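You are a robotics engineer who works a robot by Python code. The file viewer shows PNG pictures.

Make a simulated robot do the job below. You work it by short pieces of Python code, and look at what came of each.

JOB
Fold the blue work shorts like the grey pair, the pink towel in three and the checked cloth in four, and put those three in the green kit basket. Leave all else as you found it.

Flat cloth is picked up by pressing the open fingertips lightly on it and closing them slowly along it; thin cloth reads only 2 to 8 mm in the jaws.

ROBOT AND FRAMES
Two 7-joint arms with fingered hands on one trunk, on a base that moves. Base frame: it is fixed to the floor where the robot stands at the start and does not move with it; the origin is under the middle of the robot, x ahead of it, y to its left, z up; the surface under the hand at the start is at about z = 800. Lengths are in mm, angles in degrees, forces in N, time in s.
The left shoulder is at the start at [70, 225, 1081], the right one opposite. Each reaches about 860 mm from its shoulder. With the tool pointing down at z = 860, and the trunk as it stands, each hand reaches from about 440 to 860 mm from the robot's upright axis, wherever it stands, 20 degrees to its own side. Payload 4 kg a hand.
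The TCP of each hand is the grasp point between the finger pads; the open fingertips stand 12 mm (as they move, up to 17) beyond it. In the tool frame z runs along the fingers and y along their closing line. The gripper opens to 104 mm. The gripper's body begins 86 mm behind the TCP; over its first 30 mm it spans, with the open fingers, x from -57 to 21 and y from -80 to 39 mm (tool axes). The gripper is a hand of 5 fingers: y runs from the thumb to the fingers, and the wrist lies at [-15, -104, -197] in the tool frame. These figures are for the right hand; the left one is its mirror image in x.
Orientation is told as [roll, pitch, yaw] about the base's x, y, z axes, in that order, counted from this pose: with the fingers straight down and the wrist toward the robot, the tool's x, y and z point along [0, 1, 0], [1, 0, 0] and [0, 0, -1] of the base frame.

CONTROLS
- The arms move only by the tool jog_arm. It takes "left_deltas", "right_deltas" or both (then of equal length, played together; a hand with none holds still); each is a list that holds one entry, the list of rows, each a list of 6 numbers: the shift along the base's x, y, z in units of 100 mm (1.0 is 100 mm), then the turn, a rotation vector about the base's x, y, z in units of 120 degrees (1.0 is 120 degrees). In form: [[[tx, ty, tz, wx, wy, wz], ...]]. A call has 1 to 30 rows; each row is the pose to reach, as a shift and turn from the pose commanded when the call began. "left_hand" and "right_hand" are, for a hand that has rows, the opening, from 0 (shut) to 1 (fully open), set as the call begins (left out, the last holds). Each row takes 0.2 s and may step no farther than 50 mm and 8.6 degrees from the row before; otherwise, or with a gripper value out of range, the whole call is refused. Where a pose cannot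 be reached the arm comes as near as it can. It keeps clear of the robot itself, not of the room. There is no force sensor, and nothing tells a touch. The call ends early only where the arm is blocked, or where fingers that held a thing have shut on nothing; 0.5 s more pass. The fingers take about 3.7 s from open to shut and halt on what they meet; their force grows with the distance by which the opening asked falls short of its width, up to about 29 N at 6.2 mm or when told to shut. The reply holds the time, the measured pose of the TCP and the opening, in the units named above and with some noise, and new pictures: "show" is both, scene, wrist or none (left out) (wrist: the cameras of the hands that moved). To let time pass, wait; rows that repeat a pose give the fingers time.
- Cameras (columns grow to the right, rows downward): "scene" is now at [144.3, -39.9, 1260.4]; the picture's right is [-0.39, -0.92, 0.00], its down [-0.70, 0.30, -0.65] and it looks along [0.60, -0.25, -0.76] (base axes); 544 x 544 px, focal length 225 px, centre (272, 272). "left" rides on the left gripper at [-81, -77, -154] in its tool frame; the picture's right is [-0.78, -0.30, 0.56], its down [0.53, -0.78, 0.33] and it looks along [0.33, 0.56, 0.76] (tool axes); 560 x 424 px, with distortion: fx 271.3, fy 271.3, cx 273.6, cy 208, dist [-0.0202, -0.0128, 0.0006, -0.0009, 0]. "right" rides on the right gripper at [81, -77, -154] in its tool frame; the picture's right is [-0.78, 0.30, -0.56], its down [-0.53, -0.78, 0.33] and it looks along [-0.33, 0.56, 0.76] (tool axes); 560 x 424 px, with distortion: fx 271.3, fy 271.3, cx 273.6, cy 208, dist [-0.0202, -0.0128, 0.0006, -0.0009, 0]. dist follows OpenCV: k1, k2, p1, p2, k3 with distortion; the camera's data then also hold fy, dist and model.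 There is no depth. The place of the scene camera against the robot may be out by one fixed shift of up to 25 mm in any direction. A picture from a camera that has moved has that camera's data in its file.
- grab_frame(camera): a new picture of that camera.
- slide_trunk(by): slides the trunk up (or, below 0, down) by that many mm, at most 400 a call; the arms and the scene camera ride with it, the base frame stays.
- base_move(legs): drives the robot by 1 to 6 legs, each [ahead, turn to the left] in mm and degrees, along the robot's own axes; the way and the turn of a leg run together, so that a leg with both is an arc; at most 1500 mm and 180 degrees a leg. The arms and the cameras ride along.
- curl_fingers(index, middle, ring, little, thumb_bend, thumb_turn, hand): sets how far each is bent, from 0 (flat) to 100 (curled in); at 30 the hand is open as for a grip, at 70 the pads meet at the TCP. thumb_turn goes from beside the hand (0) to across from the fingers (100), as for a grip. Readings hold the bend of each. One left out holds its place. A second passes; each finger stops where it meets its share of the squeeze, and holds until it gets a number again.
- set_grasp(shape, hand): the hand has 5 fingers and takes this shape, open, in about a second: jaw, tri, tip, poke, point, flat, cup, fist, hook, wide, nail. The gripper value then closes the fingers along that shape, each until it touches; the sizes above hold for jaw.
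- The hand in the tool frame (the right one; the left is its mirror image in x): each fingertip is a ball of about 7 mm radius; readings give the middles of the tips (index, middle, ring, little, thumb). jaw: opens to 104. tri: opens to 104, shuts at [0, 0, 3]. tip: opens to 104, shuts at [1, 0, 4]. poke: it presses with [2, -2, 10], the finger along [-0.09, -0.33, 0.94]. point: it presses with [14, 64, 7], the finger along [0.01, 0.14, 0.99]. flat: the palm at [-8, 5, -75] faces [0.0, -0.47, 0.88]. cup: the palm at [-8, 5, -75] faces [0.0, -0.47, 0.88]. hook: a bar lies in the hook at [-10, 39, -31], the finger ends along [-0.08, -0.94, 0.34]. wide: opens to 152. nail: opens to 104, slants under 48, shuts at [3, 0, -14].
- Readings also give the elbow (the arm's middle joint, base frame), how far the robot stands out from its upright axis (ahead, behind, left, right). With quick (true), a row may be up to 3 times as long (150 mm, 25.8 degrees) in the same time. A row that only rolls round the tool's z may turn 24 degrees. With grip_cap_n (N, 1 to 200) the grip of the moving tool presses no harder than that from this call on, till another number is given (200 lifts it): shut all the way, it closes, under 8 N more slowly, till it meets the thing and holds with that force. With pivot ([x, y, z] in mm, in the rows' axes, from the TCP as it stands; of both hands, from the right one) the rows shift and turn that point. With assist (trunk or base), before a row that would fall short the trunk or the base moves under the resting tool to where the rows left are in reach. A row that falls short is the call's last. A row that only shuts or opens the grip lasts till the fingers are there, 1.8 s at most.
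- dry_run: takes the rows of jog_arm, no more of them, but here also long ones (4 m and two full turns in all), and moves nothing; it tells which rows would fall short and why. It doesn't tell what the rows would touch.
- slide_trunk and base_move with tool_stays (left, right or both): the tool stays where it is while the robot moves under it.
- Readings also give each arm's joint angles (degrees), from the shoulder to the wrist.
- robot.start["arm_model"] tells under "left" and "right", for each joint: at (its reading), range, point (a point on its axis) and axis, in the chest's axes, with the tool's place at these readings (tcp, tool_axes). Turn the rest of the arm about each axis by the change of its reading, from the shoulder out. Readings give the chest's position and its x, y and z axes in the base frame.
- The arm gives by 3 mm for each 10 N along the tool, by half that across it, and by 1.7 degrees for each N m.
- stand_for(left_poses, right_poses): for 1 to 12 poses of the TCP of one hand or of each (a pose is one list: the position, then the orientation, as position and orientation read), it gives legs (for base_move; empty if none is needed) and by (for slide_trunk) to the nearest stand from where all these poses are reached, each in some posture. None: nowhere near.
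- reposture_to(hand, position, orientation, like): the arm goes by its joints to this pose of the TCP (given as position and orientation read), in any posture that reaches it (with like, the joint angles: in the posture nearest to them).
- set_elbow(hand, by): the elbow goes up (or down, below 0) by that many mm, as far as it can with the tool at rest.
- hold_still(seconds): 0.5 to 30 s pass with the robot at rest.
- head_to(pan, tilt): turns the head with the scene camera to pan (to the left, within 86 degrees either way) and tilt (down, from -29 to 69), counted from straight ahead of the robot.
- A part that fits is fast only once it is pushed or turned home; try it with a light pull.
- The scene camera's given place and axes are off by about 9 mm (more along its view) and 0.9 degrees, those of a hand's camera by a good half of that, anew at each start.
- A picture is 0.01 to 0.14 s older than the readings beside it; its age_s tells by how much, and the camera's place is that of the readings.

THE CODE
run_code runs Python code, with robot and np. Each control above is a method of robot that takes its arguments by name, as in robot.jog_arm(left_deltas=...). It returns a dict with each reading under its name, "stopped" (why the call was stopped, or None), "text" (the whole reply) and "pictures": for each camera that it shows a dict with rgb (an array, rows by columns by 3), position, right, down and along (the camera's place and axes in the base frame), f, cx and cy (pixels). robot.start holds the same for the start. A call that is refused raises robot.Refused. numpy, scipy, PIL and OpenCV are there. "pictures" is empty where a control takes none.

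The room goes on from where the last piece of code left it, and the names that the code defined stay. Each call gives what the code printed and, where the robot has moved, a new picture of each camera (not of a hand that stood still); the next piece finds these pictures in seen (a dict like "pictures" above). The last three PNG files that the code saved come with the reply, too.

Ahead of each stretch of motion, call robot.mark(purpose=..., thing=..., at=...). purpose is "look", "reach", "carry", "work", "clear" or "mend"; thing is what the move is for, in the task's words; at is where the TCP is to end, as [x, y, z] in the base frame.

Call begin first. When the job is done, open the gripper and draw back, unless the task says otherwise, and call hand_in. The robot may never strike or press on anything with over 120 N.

Request:
begin()

```text
The code runs in /workdir/runs/start0.
t: 0.0
left_position: [511.9, 222.5, 979.5]
left_orientation: [0.0, 0.0, 0.0]
left_width: 103.7
left_shape: jaw
left_bend: [30.0, 30.0, 30.0, 30.0, 30.0, 97.0]
left_fingertips: [[-6.1, 57.9, 3.0], [10.8, 59.0, 4.7], [28.9, 59.6, 0.5], [43.1, 57.7, -19.1], [-0.7, -59.2, 2.1]]
left_joint angles: [66.9, 49.1, -41.9, 120.9, 57.6, -103.6, 51.7]
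left_elbow: [284.0, 466.0, 1006.0]
right_position: [566.0, -196.2, 972.8]
right_orientation: [0.0, 0.1, 0.0]
right_width: 103.7
right_shape: jaw
right_bend: [30.0, 30.0, 30.0, 30.0, 30.0, 97.0]
right_fingertips: [[5.5, 57.8, 2.9], [-11.0, 58.7, 4.4], [-28.0, 58.7, 0.6], [-42.7, 57.2, -18.9], [-0.3, -58.1, 2.2]]
right_joint angles: [70.0, 41.2, -46.9, 109.6, -127.9, 100.5, -131.3]
right_elbow: [317.0, -431.0, 1006.0]
trunk travel left (down, up): [-576.0, 364.0]
robot x, y, heading: [-1.0, -0.5, -0.0]
stands out: [640.0, 270.0, 540.0, 510.0]
chest position: [0.2, 0.0, 1081.1]
chest axes: [[1.0, 0.0, -0.0002], [0.0, 1.0, 0.0], [0.0002, 0.0, 1.0]]
head pan, tilt: [-23.0, 49.4]
at 0 s; pictures: scene, right, left
```

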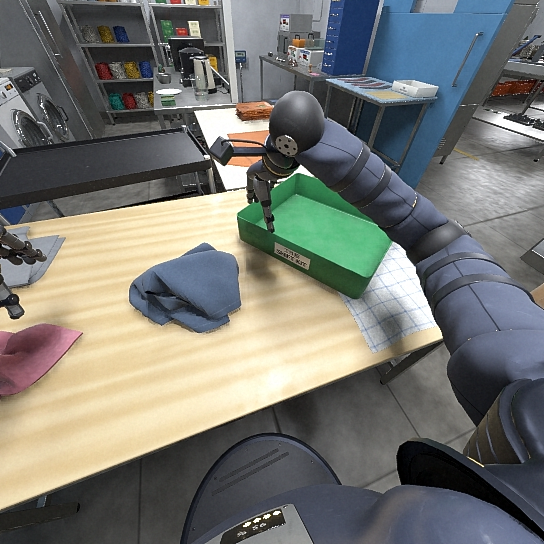

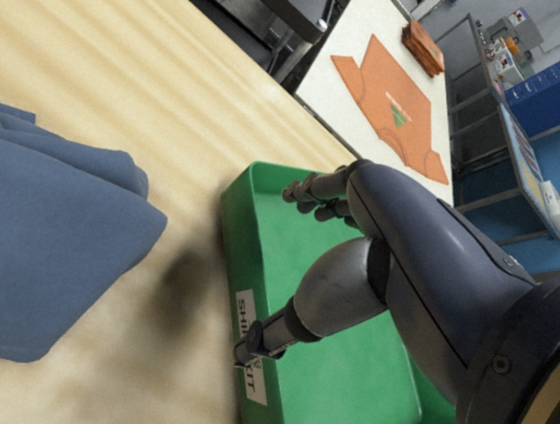

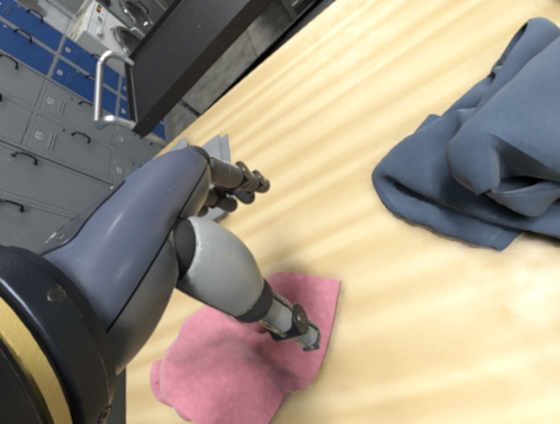

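```python
import numpy as np, cv2, json
from PIL import Image
print({k:(v if k not in('pictures','arm_model','text') else '...') for k,v in robot.start.items()})
print(robot.start['pictures']['scene'].keys())
print(json.dumps(robot.start['arm_model'])[:3000])
def save(p,name,s=2):
    im=Image.fromarray(p['rgb'].astype(np.uint8)); im=im.resize((im.width*s,im.height*s),Image.LANCZOS); im.save(name)
P0=robot.start['pictures']['scene']
save(P0,'s0.png')
robot.mark(purpose='look',thing='the table with the shorts, towel and cloth',at=[512,222,980])
r=robot.head_to(pan=25,tilt=50)
P1=r['pictures']['scene']; save(P1,'s1.png')
print(r['text'])
```

```text
{'stopped': None, 'text': '...', 't': 0.0, 'left_position': [511.9, 222.5, 979.5], 'left_orientation': [0.0, 0.0, 0.0], 'left_width': 103.7, 'left_shape': 'jaw', 'left_bend': [30.0, 30.0, 30.0, 30.0, 30.0, 97.0], 'left_fingertips': [[-6.1, 57.9, 3.0], [10.8, 59.0, 4.7], [28.9, 59.6, 0.5], [43.1, 57.7, -19.1], [-0.7, -59.2, 2.1]], 'left_joint angles': [66.9, 49.1, -41.9, 120.9, 57.6, -103.6, 51.7], 'left_elbow': [284.0, 466.0, 1006.0], 'right_position': [566.0, -196.2, 972.8], 'right_orientation': [0.0, 0.1, 0.0], 'right_width': 103.7, 'right_shape': 'jaw', 'right_bend': [30.0, 30.0, 30.0, 30.0, 30.0, 97.0], 'right_fingertips': [[5.5, 57.8, 2.9], [-11.0, 58.7, 4.4], [-28.0, 58.7, 0.6], [-42.7, 57.2, -18.9], [-0.3, -58.1, 2.2]], 'right_joint angles': [70.0, 41.2, -46.9, 109.6, -127.9, 100.5, -131.3], 'right_elbow': [317.0, -431.0, 1006.0], 'trunk travel left (down, up)': [-576.0, 364.0], 'robot x, y, heading': [-1.0, -0.5, -0.0], 'stands out': [640.0, 270.0, 540.0, 510.0], 'chest position': [0.2, 0.0, 1081.1], 'chest axes': [[1.0, 0.0, -0.0002], [0.0, 1.0, 0.0], [0.0002, 0.0, 1.0]], 'head pan, tilt': [-23.0, 49.4], 'pictures': '...',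 'arm_model': '...'}
dict_keys(['position', 'right', 'down', 'along', 'f', 'cx', 'cy', 'age_s', 'rgb'])
{"left": {"at": [66.86, 49.08, -41.86, 120.9, 57.55, -103.59, 51.74], "range": [[-66.0, 170.0], [-23.0, 147.0], [-147.0, 147.0], [2.0, 144.0], [-164.0, 164.0], [-115.0, 115.0], [-172.0, 172.0]], "point": [[69.8, 155.0, 0.1], [69.8, 225.0, 0.1], [129.4, 299.8, -25.4], [283.7, 465.6, -75.1], [335.5, 398.4, -20.0], [407.1, 237.5, 95.9], [440.2, 237.5, 52.0]], "axis": [[0.0, -1.0, 0.0], [0.3928, 0.0, 0.9196], [-0.6024, -0.7556, 0.2573], [0.2553, -0.4878, -0.8348], [-0.3395, 0.7632, -0.5498], [-0.627, -0.6194, -0.4725], [-0.6018, -0.0002, 0.7987]], "slides": [false, false, false, false, false, false, false], "tcp": [511.5, 222.5, -101.3], "tool_axes": [[-0.0003, 1.0, 0.0001], [1.0, 0.0003, -0.0001], [-0.0001, 0.0001, -1.0]]}, "right": {"at": [69.99, 41.21, -46.9, 109.62, -127.93, 100.54, -131.27], "range": [[-66.0, 170.0], [-23.0, 147.0], [-147.0, 147.0], [2.0, 144.0], [-164.0, 164.0], [-115.0, 115.0], [-172.0, 172.0]], "point": [[69.8, -155.0, 0.1], [69.8, -225.0, 0.1], [139.8, -290.2, -25.4], [316.8, -431.4, -75.3], [375.3, -366.9, -23.7], [461.4, -211.2, 89.3], [494.4, -211.2, 45.3]], "axis": [[0.0, -1.0, 0.0], [-0.342, 0.0, -0.9397], [0.7069, -0.6588, -0.2573], [-0.1733, -0.514, 0.8401], [0.4085, 0.7387, 0.5362], [-0.6004, 0.6599, -0.4517], [0.6012, 0.0, -0.7991]], "slides": [false, false, false, false, false, false, false], "tcp": [565.7, -196.2, -108.0], "tool_axes": [[0.0004, 1.0, 0.0002], [1.0, -0.0004, -0.0008], [-0.0008, 0.0002, -1.0]]}}
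t: 1.6
left_position: [511.9, 222.5, 979.5]
left_orientation: [0.0, 0.0, 0.0]
left_width: 103.7
left_shape: jaw
left_bend: [30.0, 30.0, 30.0, 30.0, 30.0, 97.0]
left_fingertips: [[-6.1, 57.9, 3.0], [10.8, 59.0, 4.7], [28.9, 59.6, 0.5], [43.1, 57.7, -19.1], [-0.7, -59.2, 2.1]]
left_joint angles: [66.9, 49.1, -41.9, 120.9, 57.6, -103.6, 51.7]
left_elbow: [284.0, 466.0, 1006.0]
right_position: [566.0, -196.2, 972.8]
right_orientation: [0.0, 0.1, 0.0]
right_width: 103.7
right_shape: jaw
right_bend: [30.0, 30.0, 30.0, 30.0, 30.0, 97.0]
right_fingertips: [[5.5, 57.8, 2.9], [-11.0, 58.7, 4.4], [-28.0, 58.7, 0.6], [-42.7, 57.2, -18.9], [-0.3, -58.1, 2.2]]
right_joint angles: [70.0, 41.2, -46.9, 109.6, -127.9, 100.5, -131.3]
right_elbow: [317.0, -431.0, 1006.0]
trunk travel left (down, up): [-576.0, 364.0]
robot x, y, heading: [-1.0, -0.5, -0.0]
stands out: [640.0, 270.0, 540.0, 510.0]
chest position: [0.2, 0.0, 1081.1]
chest axes: [[1.0, 0.0, -0.0002], [0.0, 1.0, 0.0], [0.0002, 0.0, 1.0]]
head pan, tilt: [25.0, 50.1]
at 2 s; pictures: scene, s0.png, s1.png
```

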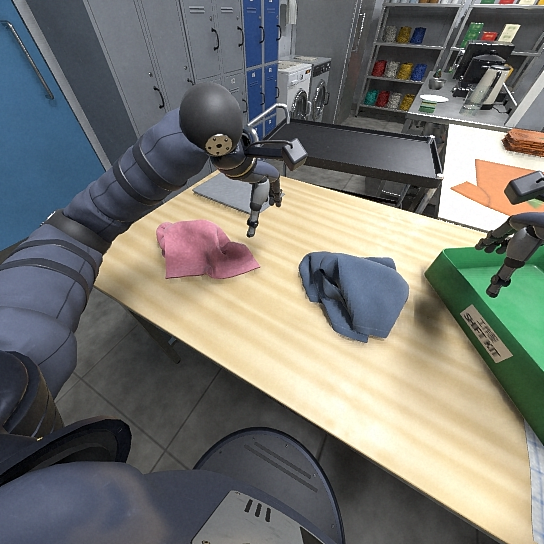

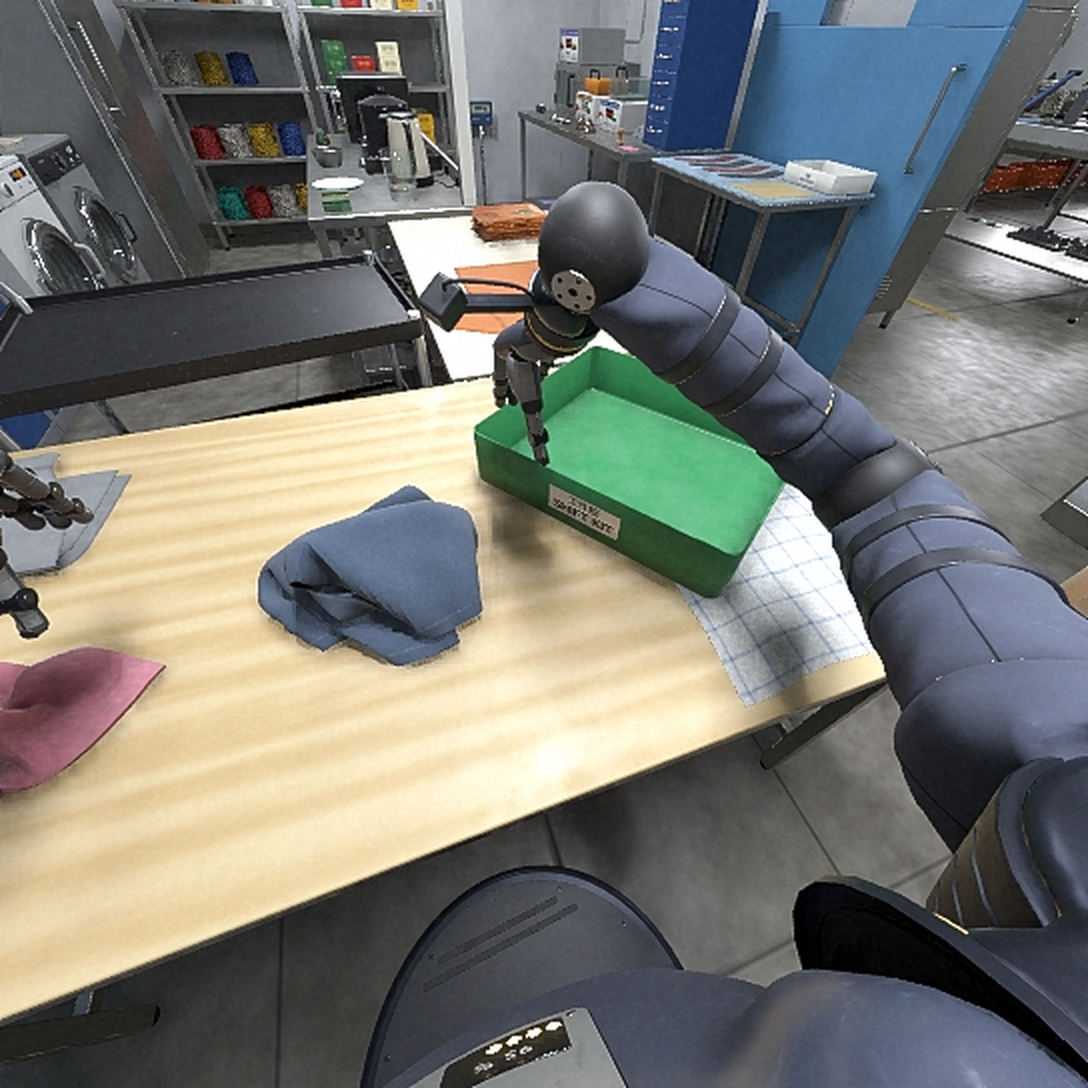

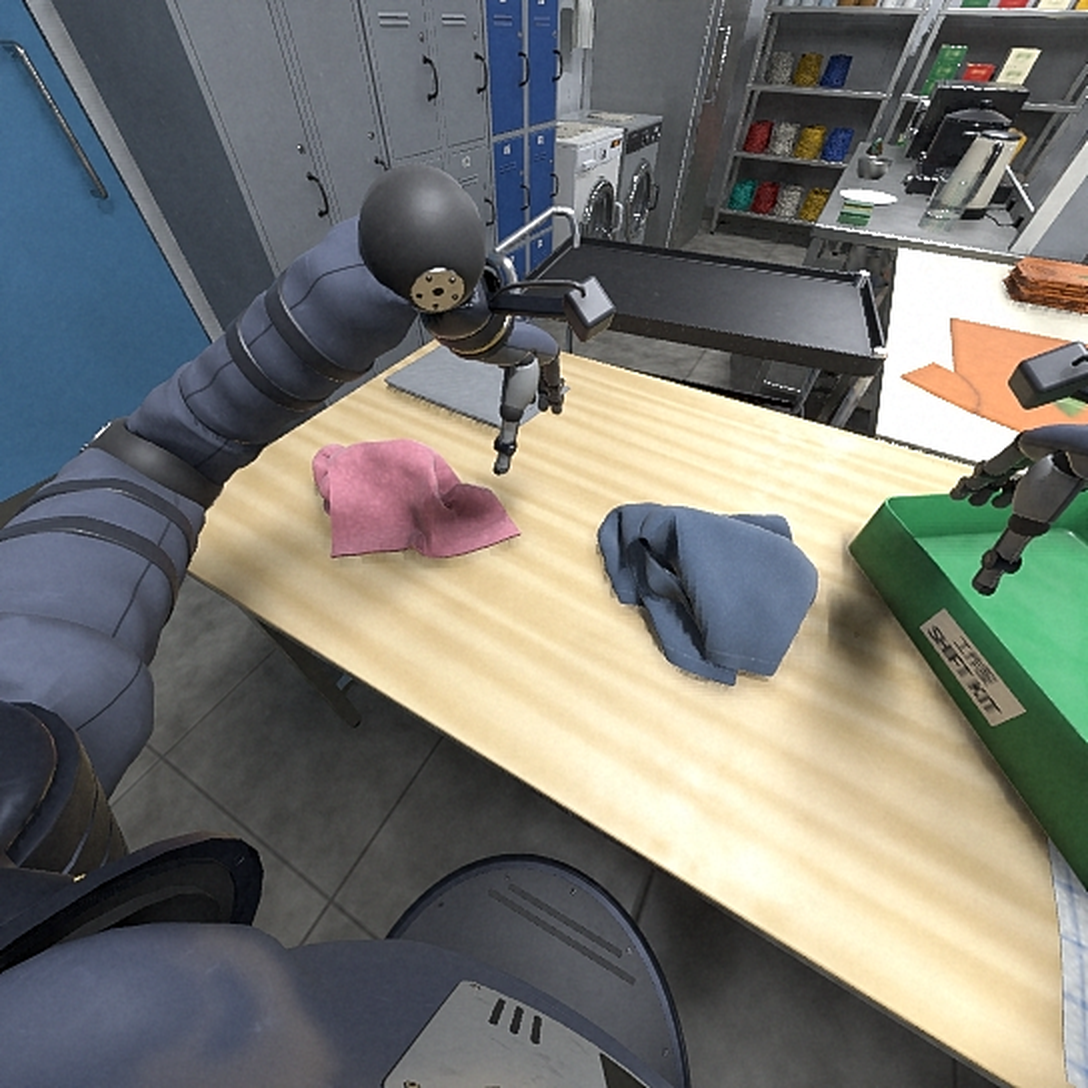

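```python
from PIL import ImageDraw
from scipy.spatial.transform import Rotation as Rot
def cam(p):
    return np.array(p['position'],float),np.array([p['right'],p['down'],p['along']],float)
def proj(p,X):
    c,R=cam(p); X=np.asarray(X,float)
    q=(X-c)@R.T
    z=np.maximum(q[...,2],1e-3)
    x=q[...,0]/z; y=q[...,1]/z
    if 'dist' in p and p['dist'] is not None:
        k1,k2,p1,p2,k3=p['dist']; r2=np.minimum(x*x+y*y,3.0)
        f=1+k1*r2+k2*r2*r2+k3*r2**3
        x,y=x*f+2*p1*x*y+p2*(r2+2*x*x),y*f+p1*(r2+2*y*y)+2*p2*x*y
    return np.stack([p['f']*x+p['cx'],p.get('fy',p['f'])*y+p['cy']],-1)
def ray(p,u,v):
    c,R=cam(p)
    x=(u-p['cx'])/p['f']; y=(v-p['cy'])/p.get('fy',p['f'])
    if 'dist' in p and p['dist'] is not None:
        K=np.array([[p['f'],0,p['cx']],[0,p.get('fy',p['f']),p['cy']],[0,0,1]],float)
        x,y=cv2.undistortPoints(np.array([[[u,v]]],float),K,np.array(p['dist'],float))[0,0]
    d=R.T@np.array([x,y,1.]); return c,d/np.linalg.norm(d)
def bp(p,u,v,z=800):
    c,d=ray(p,u,v); return c+d*(z-c[2])/d[2]
def tri(obs):
    A=np.zeros((3,3));b=np.zeros(3)
    for p,u,v in obs:
        c,d=ray(p,u,v); M=np.eye(3)-np.outer(d,d); A+=M;b+=M@c
    X=np.linalg.solve(A,b)
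    return X,[np.round(proj(p,X)-[u,v],1) for p,u,v in obs]
def ortho(p,name=None,xr=(200,1000),yr=(-800,800),z=800,s=1.0,grid=100,marks=()):
    xs=np.arange(xr[1],xr[0],-1/s); ys=np.arange(yr[1],yr[0],-1/s)
    Y,X=np.meshgrid(ys,xs); W=np.stack([X,Y,np.full_like(X,z)],-1)
    uv=proj(p,W).astype(np.float32)
    im=cv2.remap(p['rgb'].astype(np.uint8),uv[...,0],uv[...,1],cv2.INTER_CUBIC)
    if name:
        I=Image.fromarray(im); d=ImageDraw.Draw(I,'RGBA')
        for x in range(int(np.ceil(xr[0]/grid))*grid,xr[1]+1,grid):
            d.line([(0,(xr[1]-x)*s),(I.width,(xr[1]-x)*s)],fill=(255,0,0,60)); d.text((2,(xr[1]-x)*s+1),str(x),fill=(255,0,0,255))
        for y in range(int(np.ceil(yr[0]/grid))*grid,yr[1]+1,grid):
            d.line([((yr[1]-y)*s,0),((yr[1]-y)*s,I.height)],fill=(255,0,0,60)); d.text(((yr[1]-y)*s+2,12),str(y),fill=(255,0,0,255))
        for m in marks:
            u,v=(yr[1]-m[1])*s,(xr[1]-m[0])*s; d.ellipse([u-4,v-4,u+4,v+4],outline=(0,255,0,255),width=2)
        I.save(name)
    return im
def grab(c='scene',n=4):
    ps=[robot.grab_frame(camera=c)['pictures'][c] for i in range(n)]
    p=dict(ps[-1]); p['rgb']=np.mean([q['rgb'].astype(float) for q in ps],0).round().astype(np.uint8); return p
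def crop(p,name,box,s=4):
    im=Image.fromarray(p['rgb'].astype(np.uint8)).crop(box); im=im.resize((int(im.width*s),int(im.height*s)),Image.BICUBIC); im.save(name)
P1=grab('scene',6)
L0=grab('left');R0=grab('right')
print({k:v for k,v in P1.items() if k!='rgb'})
print({k:v for k,v in L0.items() if k!='rgb'})
ortho(P0,'o0.png',s=0.9); ortho(P1,'o1.png',s=0.9)
crop(P1,'c1.png',(140,160,420,360),4)
```

```text
{'position': array([ 141.9,   42.8, 1259.1]), 'right': array([ 4.226e-01, -9.063e-01, -1.000e-04]), 'down': array([-0.6952, -0.3241, -0.6416]), 'along': array([ 0.5815,  0.2712, -0.767 ]), 'f': 225.4, 'cx': 272.0, 'cy': 272.0, 'age_s': 0.044}
{'position': array([ 434.7,  140.9, 1134.9]), 'right': array([-0.2963, -0.7759, -0.557 ]), 'down': array([-0.7774,  0.5347, -0.3313]), 'along': array([ 0.5549,  0.3349, -0.7616]), 'f': 271.3, 'cx': 273.6, 'cy': 208.0, 'fy': 271.3, 'dist': array([-0.0202, -0.0128,  0.0006, -0.0009,  0.    ]), 'model': 'radial', 'age_s': 0.04}
at 2 s; pictures: o0.png, o1.png, c1.png
```

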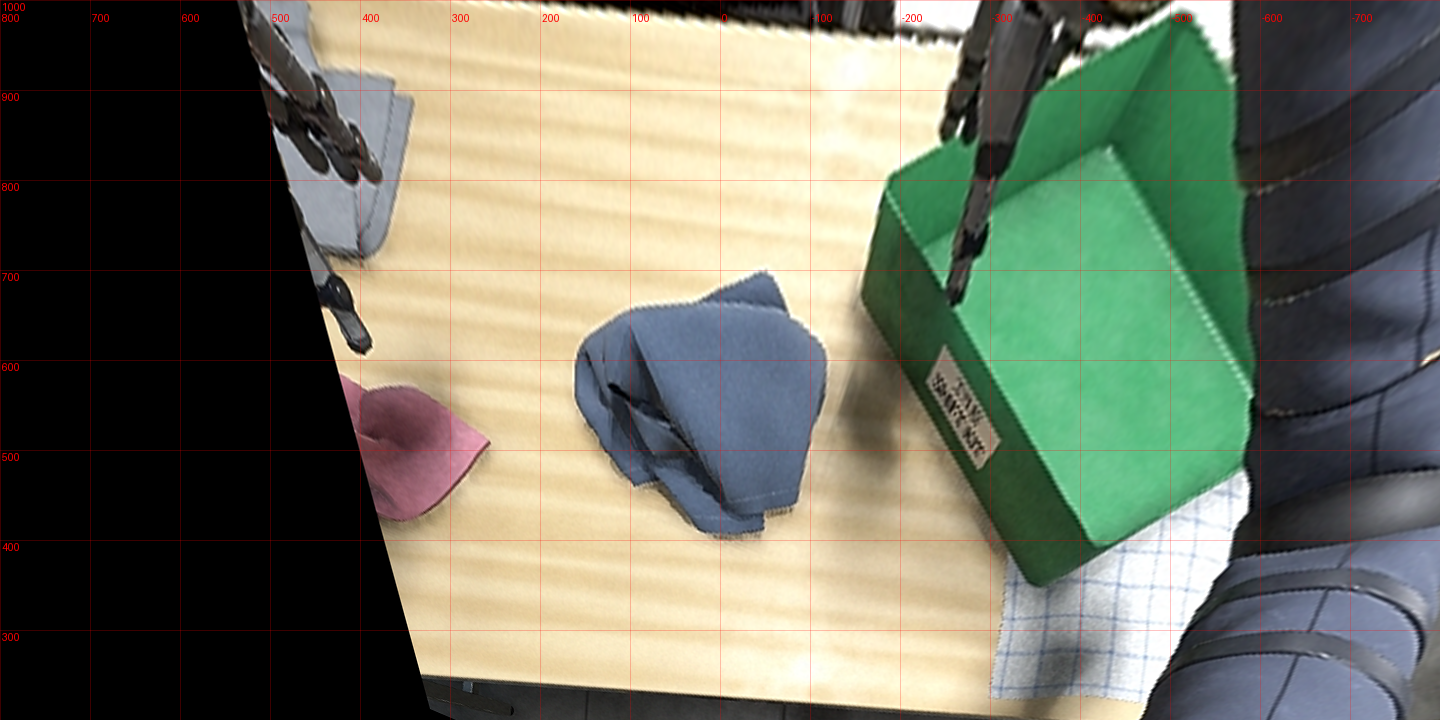

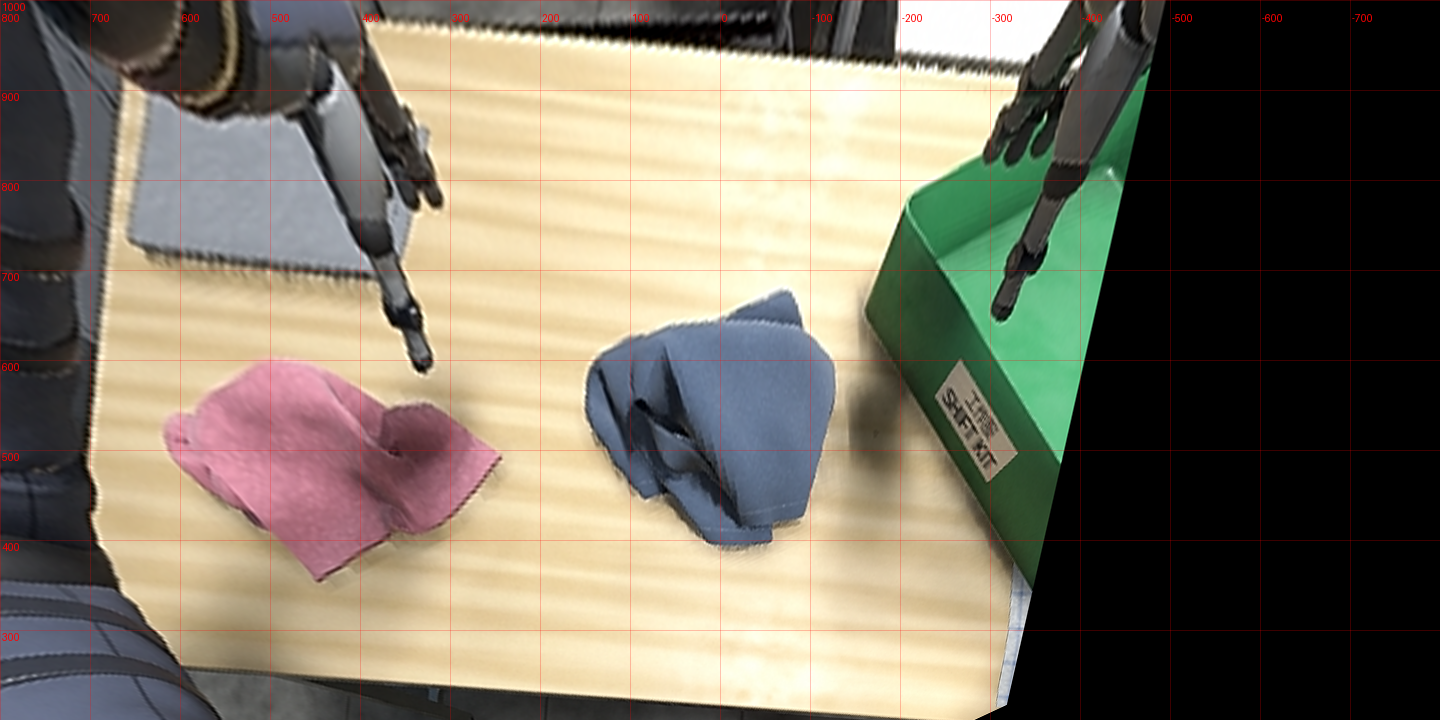

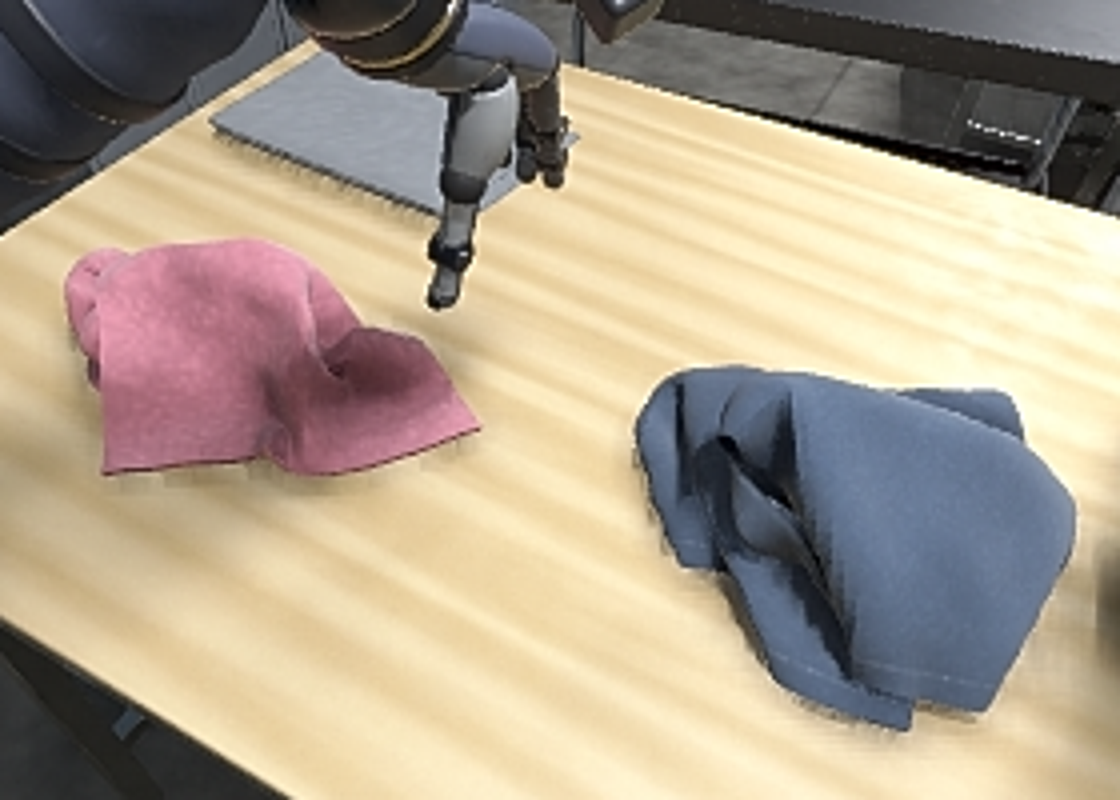

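```python
AM=robot.start['arm_model']
R_DEF=np.array([[0,1,0],[1,0,0],[0,0,-1]],float).T
def rpy2R(o): return Rot.from_euler('xyz',o,degrees=True).as_matrix()@R_DEF
def R2rpy(R): return Rot.from_matrix(R@R_DEF.T).as_euler('xyz',degrees=True)
def fk(h,q,full=False):
    m=AM[h]; R=np.eye(3); t=np.zeros(3); pts=[];axs=[]
    for i in range(7):
        a=np.array(m['axis'][i]);a=a/np.linalg.norm(a); p=np.array(m['point'][i])
        pts.append(R@p+t); axs.append(R@a)
        Ri=Rot.from_rotvec(a*np.radians(q[i]-m['at'][i])).as_matrix()
        t=t+R@(p-Ri@p); R=R@Ri
    P=R@np.array(m['tcp'])+t; Rt=R@np.array(m['tool_axes']).T
    return (P,Rt,np.array(pts),np.array(axs)) if full else (P,Rt)
def ik(h,P,Rt,q0,it=60):
    q=np.array(q0,float); rg=np.array(AM[h]['range']); 
    for k in range(it):
        p,R,pts,axs=fk(h,q,True)
        e=np.r_[P-p,200*Rot.from_matrix(Rt@R.T).as_rotvec()]
        if np.linalg.norm(e)<0.3: break
        J=np.vstack([np.cross(axs,p-pts).T,200*axs.T])
        W=np.ones(7)
        for _ in range(2):
            Jw=J*W; dq=np.degrees(W*(Jw.T@np.linalg.solve(Jw@Jw.T+25*np.eye(6),e)))
            W=np.where(((q<=rg[:,0]+2.01)&(dq<0))|((q>=rg[:,1]-2.01)&(dq>0)),0,W)
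        dq*=min(1,15/np.abs(dq).max())
        q=np.clip(q+dq,rg[:,0]+2,rg[:,1]-2)
    return q,np.linalg.norm(e)
for tz in (0,150,250):
    print('trunk',tz)
    for x in (900,800,700,600,500,400,350,300):
        row=''
        for y in (600,500,400,300,200,100,0,-100,-200,-300):
            q,e=ik('left',np.array([x,y,812-1081-tz]),rpy2R([0,0,0]),AM['left']['at'])
            row+=' ok ' if e<1 else ' -- '
        print(x,row)
```

```text
trunk 0
900  --  --  --  --  --  --  --  --  --  -- 
800  --  --  --  ok  ok  ok  --  --  --  -- 
700  --  ok  ok  ok  ok  ok  ok  ok  --  -- 
600  ok  ok  ok  ok  ok  ok  ok  ok  ok  -- 
500  ok  ok  ok  ok  ok  ok  ok  ok  ok  -- 
400  ok  ok  ok  ok  --  ok  ok  ok  ok  -- 
350  ok  ok  ok  --  --  --  ok  ok  ok  -- 
300  ok  ok  --  --  --  --  ok  ok  --  -- 
trunk 150
900  --  --  --  --  --  --  --  --  --  -- 
800  --  --  --  --  --  --  --  --  --  -- 
700  --  ok  ok  ok  ok  ok  ok  --  --  -- 
600  ok  ok  ok  ok  ok  ok  ok  ok  --  -- 
500  ok  ok  ok  ok  ok  ok  ok  ok  ok  -- 
400  ok  ok  ok  ok  ok  ok  ok  ok  ok  -- 
350  ok  ok  ok  ok  ok  ok  ok  ok  ok  -- 
300  ok  ok  ok  ok  ok  ok  ok  ok  ok  -- 
trunk 250
900  --  --  --  --  --  --  --  --  --  -- 
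800  --  --  --  --  --  --  --  --  --  -- 
700  --  --  --  ok  ok  ok  --  --  --  -- 
600  --  ok  ok  ok  ok  ok  ok  ok  --  -- 
500  ok  ok  ok  ok  ok  ok  ok  ok  --  -- 
400  ok  ok  ok  ok  ok  ok  ok  ok  ok  -- 
350  ok  ok  ok  ok  ok  ok  ok  ok  ok  -- 
300  ok  ok  ok  ok  ok  ok  ok  ok  ok  --
at 2 s; pictures: none, as the robot has not moved
```

```python
CAMT={'left':(np.array([-81,-77,-154.]),None),'right':(np.array([81,-77,-154.]),None)}
st=robot.start
for h,p in (('left',L0),('right',R0)):
    Rt=rpy2R(st[h+'_orientation']); c,Rc=cam(p)
    CAMT[h]=(Rt.T@(c-np.array(st[h+'_position'])),Rc@Rt)
    print(h,CAMT[h])
def vcam(h,P,o):
    Rt=rpy2R(o); c=np.array(P)+Rt@CAMT[h][0]; Rc=CAMT[h][1]@Rt.T
    p={k:v for k,v in L0.items() if k!='rgb'}; p.update(position=c,right=Rc[0],down=Rc[1],along=Rc[2]); return p
G=np.array([[730,655,805],[700,380,805],[890,340,805],[930,640,805],[960,480,805]],float)
best=[]
for yaw in range(-10,71,10):
  for pitch in (-20,-10,0,10):
    for x in range(560,801,30):
      for y in range(400,701,30):
        for z in (920,960,1000,1040,1080):
            p=vcam('left',[x,y,z],[0,pitch,yaw]); uv=proj(p,G)
            if uv[:,0].max()<552 and uv[:,1].min()>8 and uv[:,1].max()<416 and np.all(uv[:,0]>np.interp(uv[:,1],[0,120,170,300,420],[120,200,285,335,335])):
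                best.append((cv2.contourArea(cv2.convexHull(uv.astype(np.float32))),x,y,z,pitch,yaw))
best.sort(reverse=True); n=0
for b in best:
    q,e=ik('left',np.array([b[1],b[2],b[3]-1231]),rpy2R([0,b[4],b[5]]),AM['left']['at'])
    if e<1:
        print(b,q.round(),vcam('left',b[1:4],[0,b[4],b[5]])['position'].round()); n+=1
        if n>12: break
```

```text
left (array([ -81.6,  -77.2, -155.4]), array([[-0.7759, -0.2963,  0.557 ],
       [ 0.5347, -0.7774,  0.3313],
       [ 0.3349,  0.5549,  0.7616]]))
right (array([  81.3       ,  -76.76971125, -154.46624691]), array([[-0.7766    ,  0.29592984, -0.55611734],
       [-0.5344    , -0.77682007,  0.33295631],
       [-0.3335    ,  0.55582979,  0.76143105]]))
(39287.48875118335, 650, 430, 960, 10, 60) [ 61.  42. -46.  66.  35. -93.  70.] [ 696.  347. 1126.]
(38652.897971226965, 680, 400, 960, 10, 70) [ 67.  32. -49.  55.  30. -95.  78.] [ 740.  326. 1126.]
(36571.8354167841, 680, 430, 1000, 10, 70) [ 71.  34. -48.  53.  31. -97.  74.] [ 740.  356. 1166.]
(36452.13667555712, 680, 400, 960, 0, 70) [ 64.  33. -51.  61.  22. -97.  83.] [ 730.  300. 1115.]
(34502.30901858755, 650, 400, 960, 10, 60) [ 61.  40. -47.  69.  34. -95.  74.] [ 696.  317. 1126.]
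(34200.4110066579, 620, 400, 1000, 10, 70) [  62.   43.  -46.   77.   36. -107.   84.] [ 680.  326. 1166.]
(33792.712817314256, 650, 580, 1040, 10, 30) [ 74.  48. -41.  42.  48. -79.  14.] [ 648.  485. 1206.]
(33439.793633897614, 650, 400, 1000, 10, 70) [  66.   38.  -47.   67.   33. -104.   81.] [ 710.  326. 1166.]
(33199.42312716454, 620, 430, 1000, 10, 60) [  61.   47.  -45.   77.   38. -100.   72.] [ 666.  347. 1166.]
(33059.855142538436, 650, 430, 1000, 10, 60) [ 65.  42. -46.  67.  36. -97.  69.] [ 696.  347. 1166.]
(32531.42368832903, 680, 400, 1000, 10, 70) [ 70.  33. -49.  56.  31. -99.  77.] [ 740.  326. 1166.]
(32507.367318975506, 650, 610, 1040, 10, 20) [ 81.  45. -41.  24.  51. -74.  -7.] [ 632.  517. 1206.]
(32054.71439460694, 620, 580, 1040, 10, 30) [ 68.  55. -39.  54.  51. -82.  19.] [ 618.  485. 1206.]
at 2 s; pictures: none, as the robot has not moved
```

```python
from scipy.interpolate import PchipInterpolator
from scipy.spatial.transform import Slerp
CMD={}; LAST={}
def upd(r,sync=True):
    LAST.clear(); LAST.update(r)
    if sync:
        for h in('left','right'):
            CMD[h]=(np.array(r[h+'_position'],float),rpy2R(r[h+'_orientation']))
    return r
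upd(robot.start)
def show(r):
    print('t',r['t'],'stopped',r['stopped'],'chest',r['chest position'],'base',r['robot x, y, heading'])
    for h in('left','right'):
        print(' ',h,r[h+'_position'],r[h+'_orientation'],'w',r[h+'_width'],'q',r[h+'_joint angles'],'elb',r[h+'_elbow'])
def toR(o): 
    o=np.asarray(o,float); return o if o.shape==(3,3) else rpy2R(o)
def path(h,wps,ns,ease=True):
    # wps: list of (pos,ori or None); ns: rows per segment; smooth curve through the waypoints
    Ps=[CMD[h][0]];Rs=[CMD[h][1]]
    for P,o in wps:
        Ps.append(Ps[-1] if P is None else np.array(P,float)); Rs.append(Rs[-1] if o is None else toR(o))
    T=np.r_[0,np.cumsum(ns)].astype(float); t=np.arange(1,int(T[-1])+1).astype(float)
    if ease and len(t)>=4:
        v=np.ones(len(t)); v[0]=v[-1]=0.6; t=np.cumsum(v)/v.sum()*T[-1]; t=np.minimum(t,T[-1])
    f=PchipInterpolator(T,np.array(Ps)); sl=Slerp(T,Rot.from_matrix(np.array(Rs)))
    return list(zip(f(t),sl(t).as_matrix()))
def rows(h,poses):
    P0,R0_=CMD[h]
    return [[float(a) for a in np.r_[(P-P0)/100,np.degrees(Rot.from_matrix(R@R0_.T).as_rotvec())/120]] for P,R in poses]
def steps(h,poses):
    ps=[CMD[h]]+list(poses)
    return max(np.linalg.norm(a[0]-b[0]) for a,b in zip(ps,ps[1:])),max(np.degrees(Rot.from_matrix(a[1]@b[1].T).magnitude()) for a,b in zip(ps,ps[1:]))
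def play(L=None,R=None,lh=None,rh=None,dry=False,quiet=False,**kw):
    n=max(len(L or []),len(R or []))
    if L: L=list(L)+[L[-1]]*(n-len(L))
    if R: R=list(R)+[R[-1]]*(n-len(R))
    if dry:
        a={}; k=max(1,int(np.ceil(n/30))); idx=list(range(n-1,-1,-k))[::-1]
        if L: a['left_deltas']=[rows('left',[L[i] for i in idx])]; print('L steps',np.round(steps('left',L),1))
        if R: a['right_deltas']=[rows('right',[R[i] for i in idx])]; print('R steps',np.round(steps('right',R),1))
        r=robot.dry_run(**a); print(r['text']); return r
    for i in range(0,n,30):
        a=dict(kw)
        if L:
            a['left_deltas']=[rows('left',L[i:i+30])]
            if lh is not None and i==0: a['left_hand']=lh
        if R:
            a['right_deltas']=[rows('right',R[i:i+30])]
            if rh is not None and i==0: a['right_hand']=rh
        r=robot.jog_arm(**a); upd(r,sync=False)
        if r['stopped']:
            print('STOPPED',r['stopped']); upd(r); break
        if L: CMD['left']=L[i:i+30][-1]
        if R: CMD['right']=R[i:i+30][-1]
    if not quiet: show(r)
    return r
robot.mark(purpose='look',thing='the grey pair and the blue work shorts',at=[512,222,1130])
r=upd(robot.slide_trunk(by=150)); show(r)
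P2=grab('scene',6); save(P2,'s2.png'); ortho(P2,'o2.png',s=0.9)
L2=grab('left');R2=grab('right')
```

```text
t 4.0 stopped None chest [0.7, -0.0, 1231.5] base [-1.0, -0.5, -0.0]
  left [512.4, 222.4, 1128.6] [0.0, 0.0, 0.0] w 103.7 q [66.6, 49.0, -41.8, 120.9, 57.4, -103.5, 51.7] elb [284.0, 465.0, 1155.0]
  right [566.4, -196.2, 1121.9] [0.0, 0.1, 0.0] w 103.7 q [69.8, 41.2, -46.9, 109.7, -128.0, 100.5, -131.2] elb [317.0, -432.0, 1156.0]
at 4 s; pictures: scene, right, left, s2.png, o2.png
```

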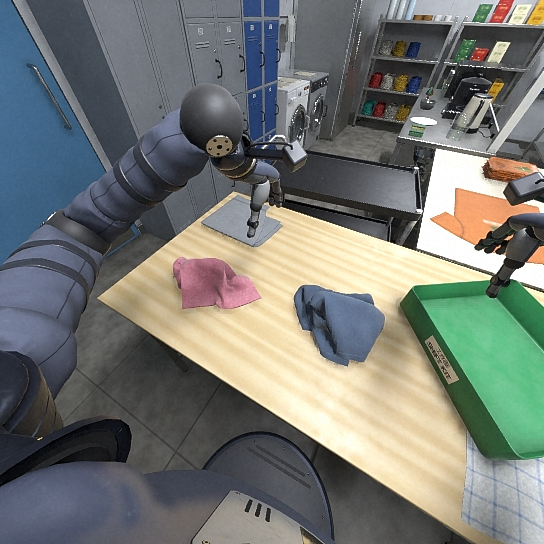

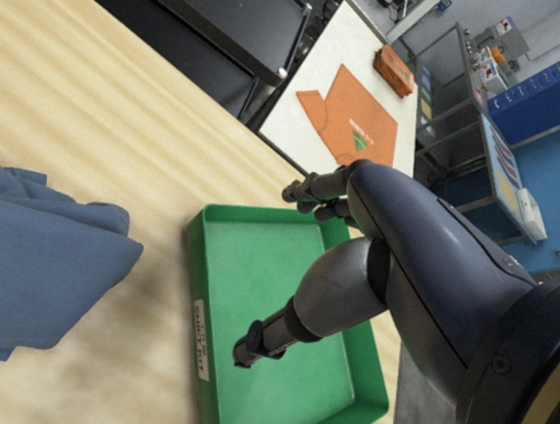

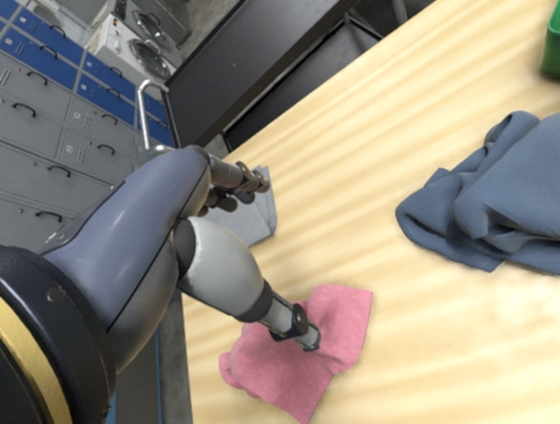

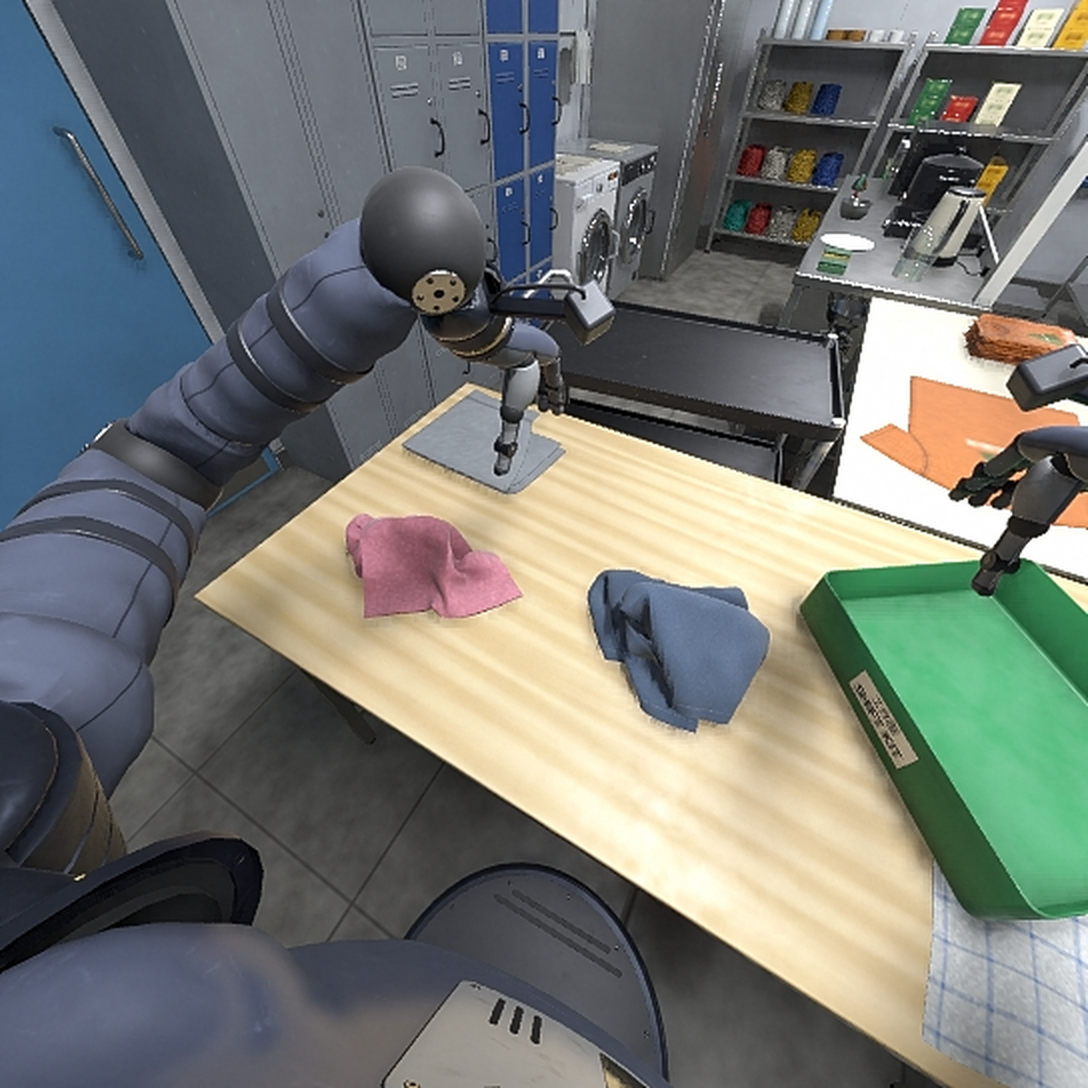

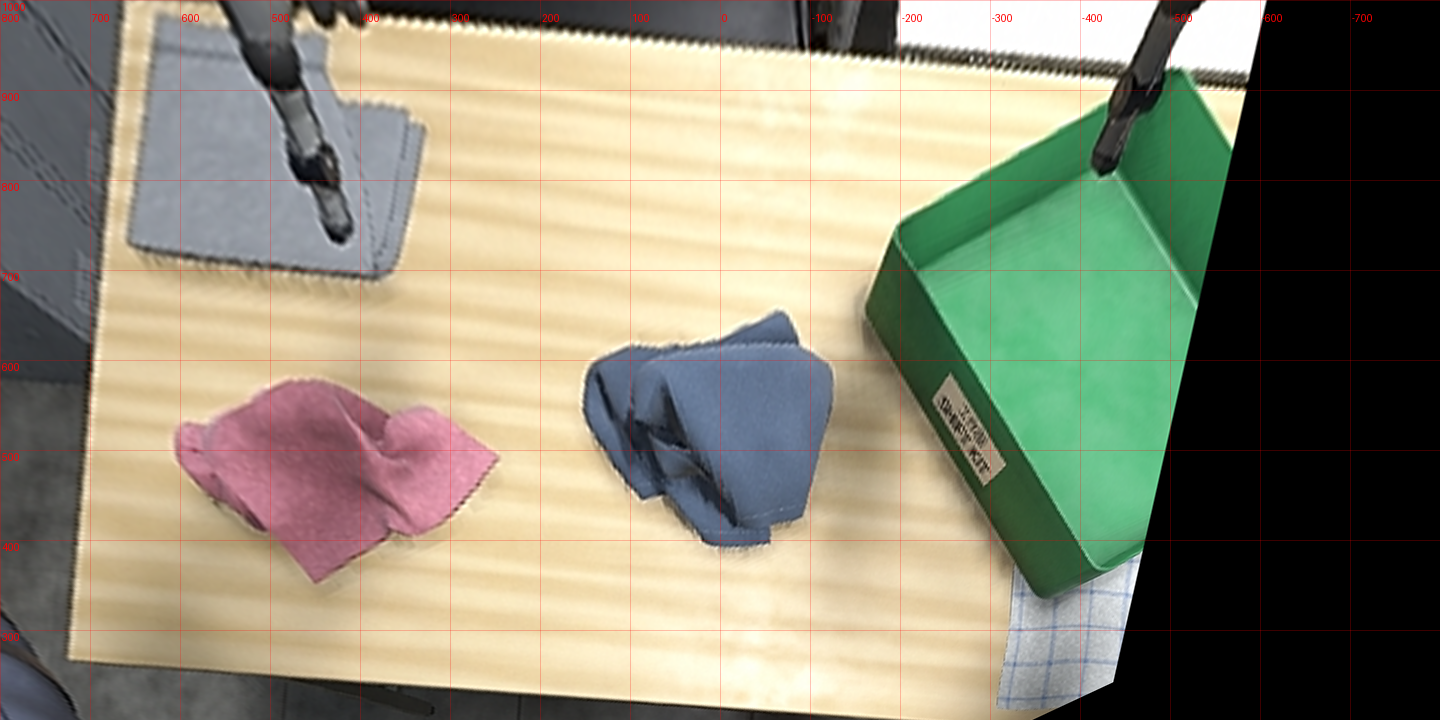

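```python
robot.mark(purpose='look',thing='the grey pair (model fold)',at=[660,430,985])
L=path('left',[([660,430,985],[0,10,60])],[10])
print(steps('left',L))
r=play(L=L)
L3=grab('left',8); save(L3,'l3.png',2); ortho(L3,'o3.png',xr=(650,1030),yr=(280,720),z=808,s=2.5,grid=50)
P3=grab('scene',6)
```

```text
(np.float64(31.78385770459616), np.float64(6.603370983759391))
t 6.5 stopped None chest [0.4, -0.1, 1231.8] base [-1.0, -0.5, -0.0]
  left [659.7, 429.5, 985.6] [0.1, 10.2, 59.8] w 103.7 q [65.4, 40.5, -47.4, 63.7, 35.6, -94.5, 68.4] elb [312.0, 428.0, 1136.0]
  right [566.1, -196.1, 1122.5] [0.0, 0.1, 0.0] w 103.7 q [69.8, 41.2, -46.9, 109.7, -128.0, 100.5, -131.2] elb [317.0, -432.0, 1156.0]
at 6 s; pictures: scene, left, l3.png, o3.png
```

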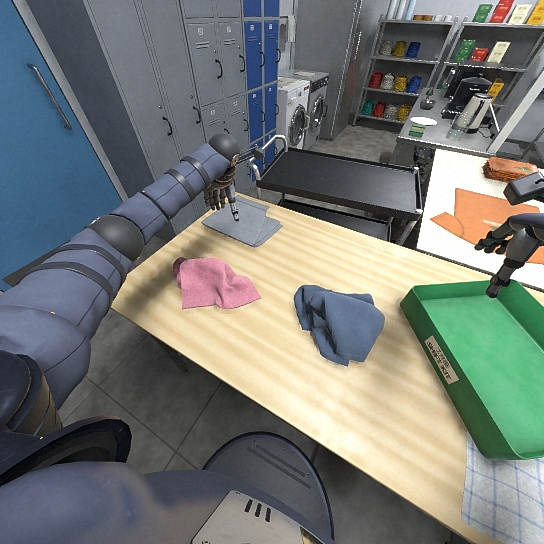

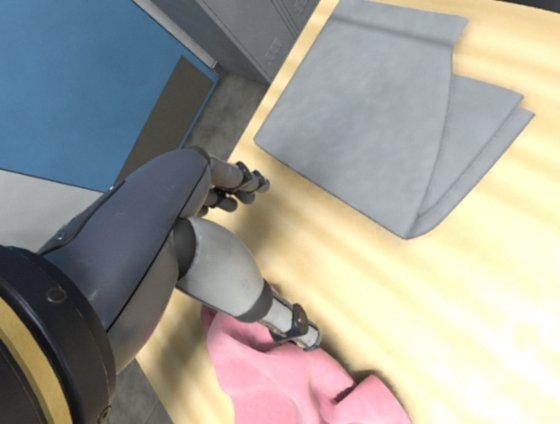

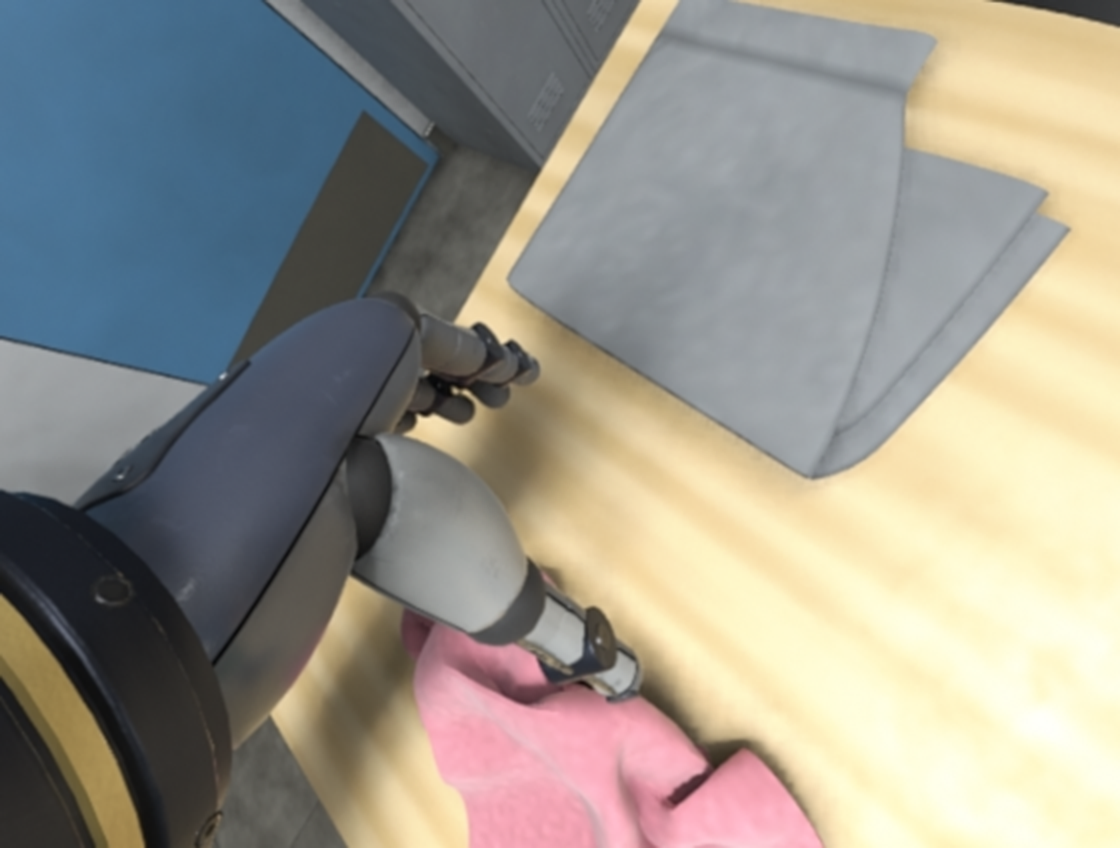

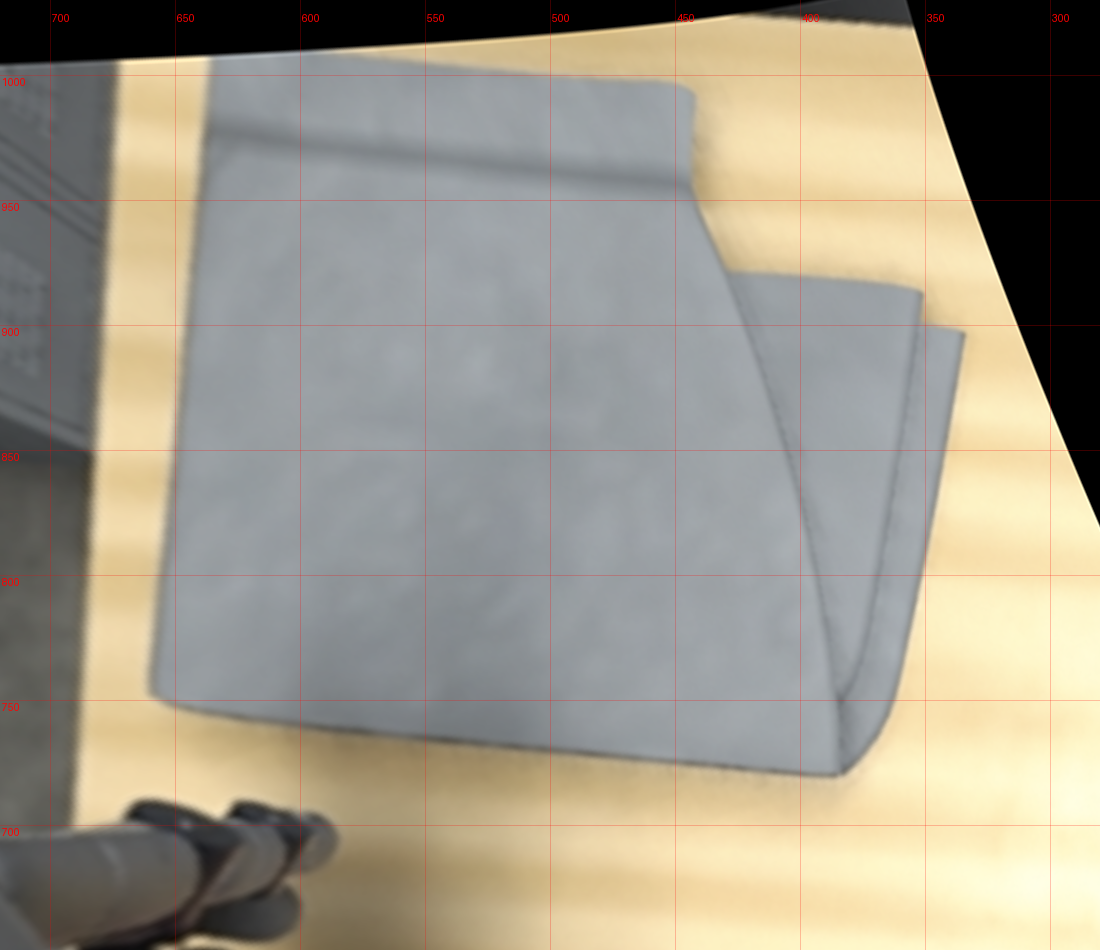

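```python
def enh(p,box,s=4,g=0.6,lo=10,hi=190):
    a=p['rgb'][box[1]:box[3],box[0]:box[2]].astype(float)
    a=(np.clip((a-lo)/(hi-lo),0,1)**g*255).astype(np.uint8)
    return Image.fromarray(a).resize((int(a.shape[1]*s),int(a.shape[0]*s)),Image.BICUBIC)
def tile(ims,name):
    W=sum(i.width for i in ims);H=max(i.height for i in ims); o=Image.new('RGB',(W,H)); x=0
    for i in ims: o.paste(i,(x,0)); x+=i.width
    o.save(name)
tile([enh(L0,(360,0,560,270),3.5,0.9),enh(L2,(385,90,560,290),4.5,0.9)],'a.png')
tile([enh(R0,(0,90,180,375),3.5,0.9),enh(R2,(0,150,155,375),4.3,0.9)],'b.png')
tile([enh(P0,(120,232,250,340),5,0.9),enh(P1,(290,240,420,348),5,0.9),enh(P2,(285,275,395,372),5.5,0.9)],'c.png')
```

```text
at 6 s; pictures: a.png, b.png, c.png
```

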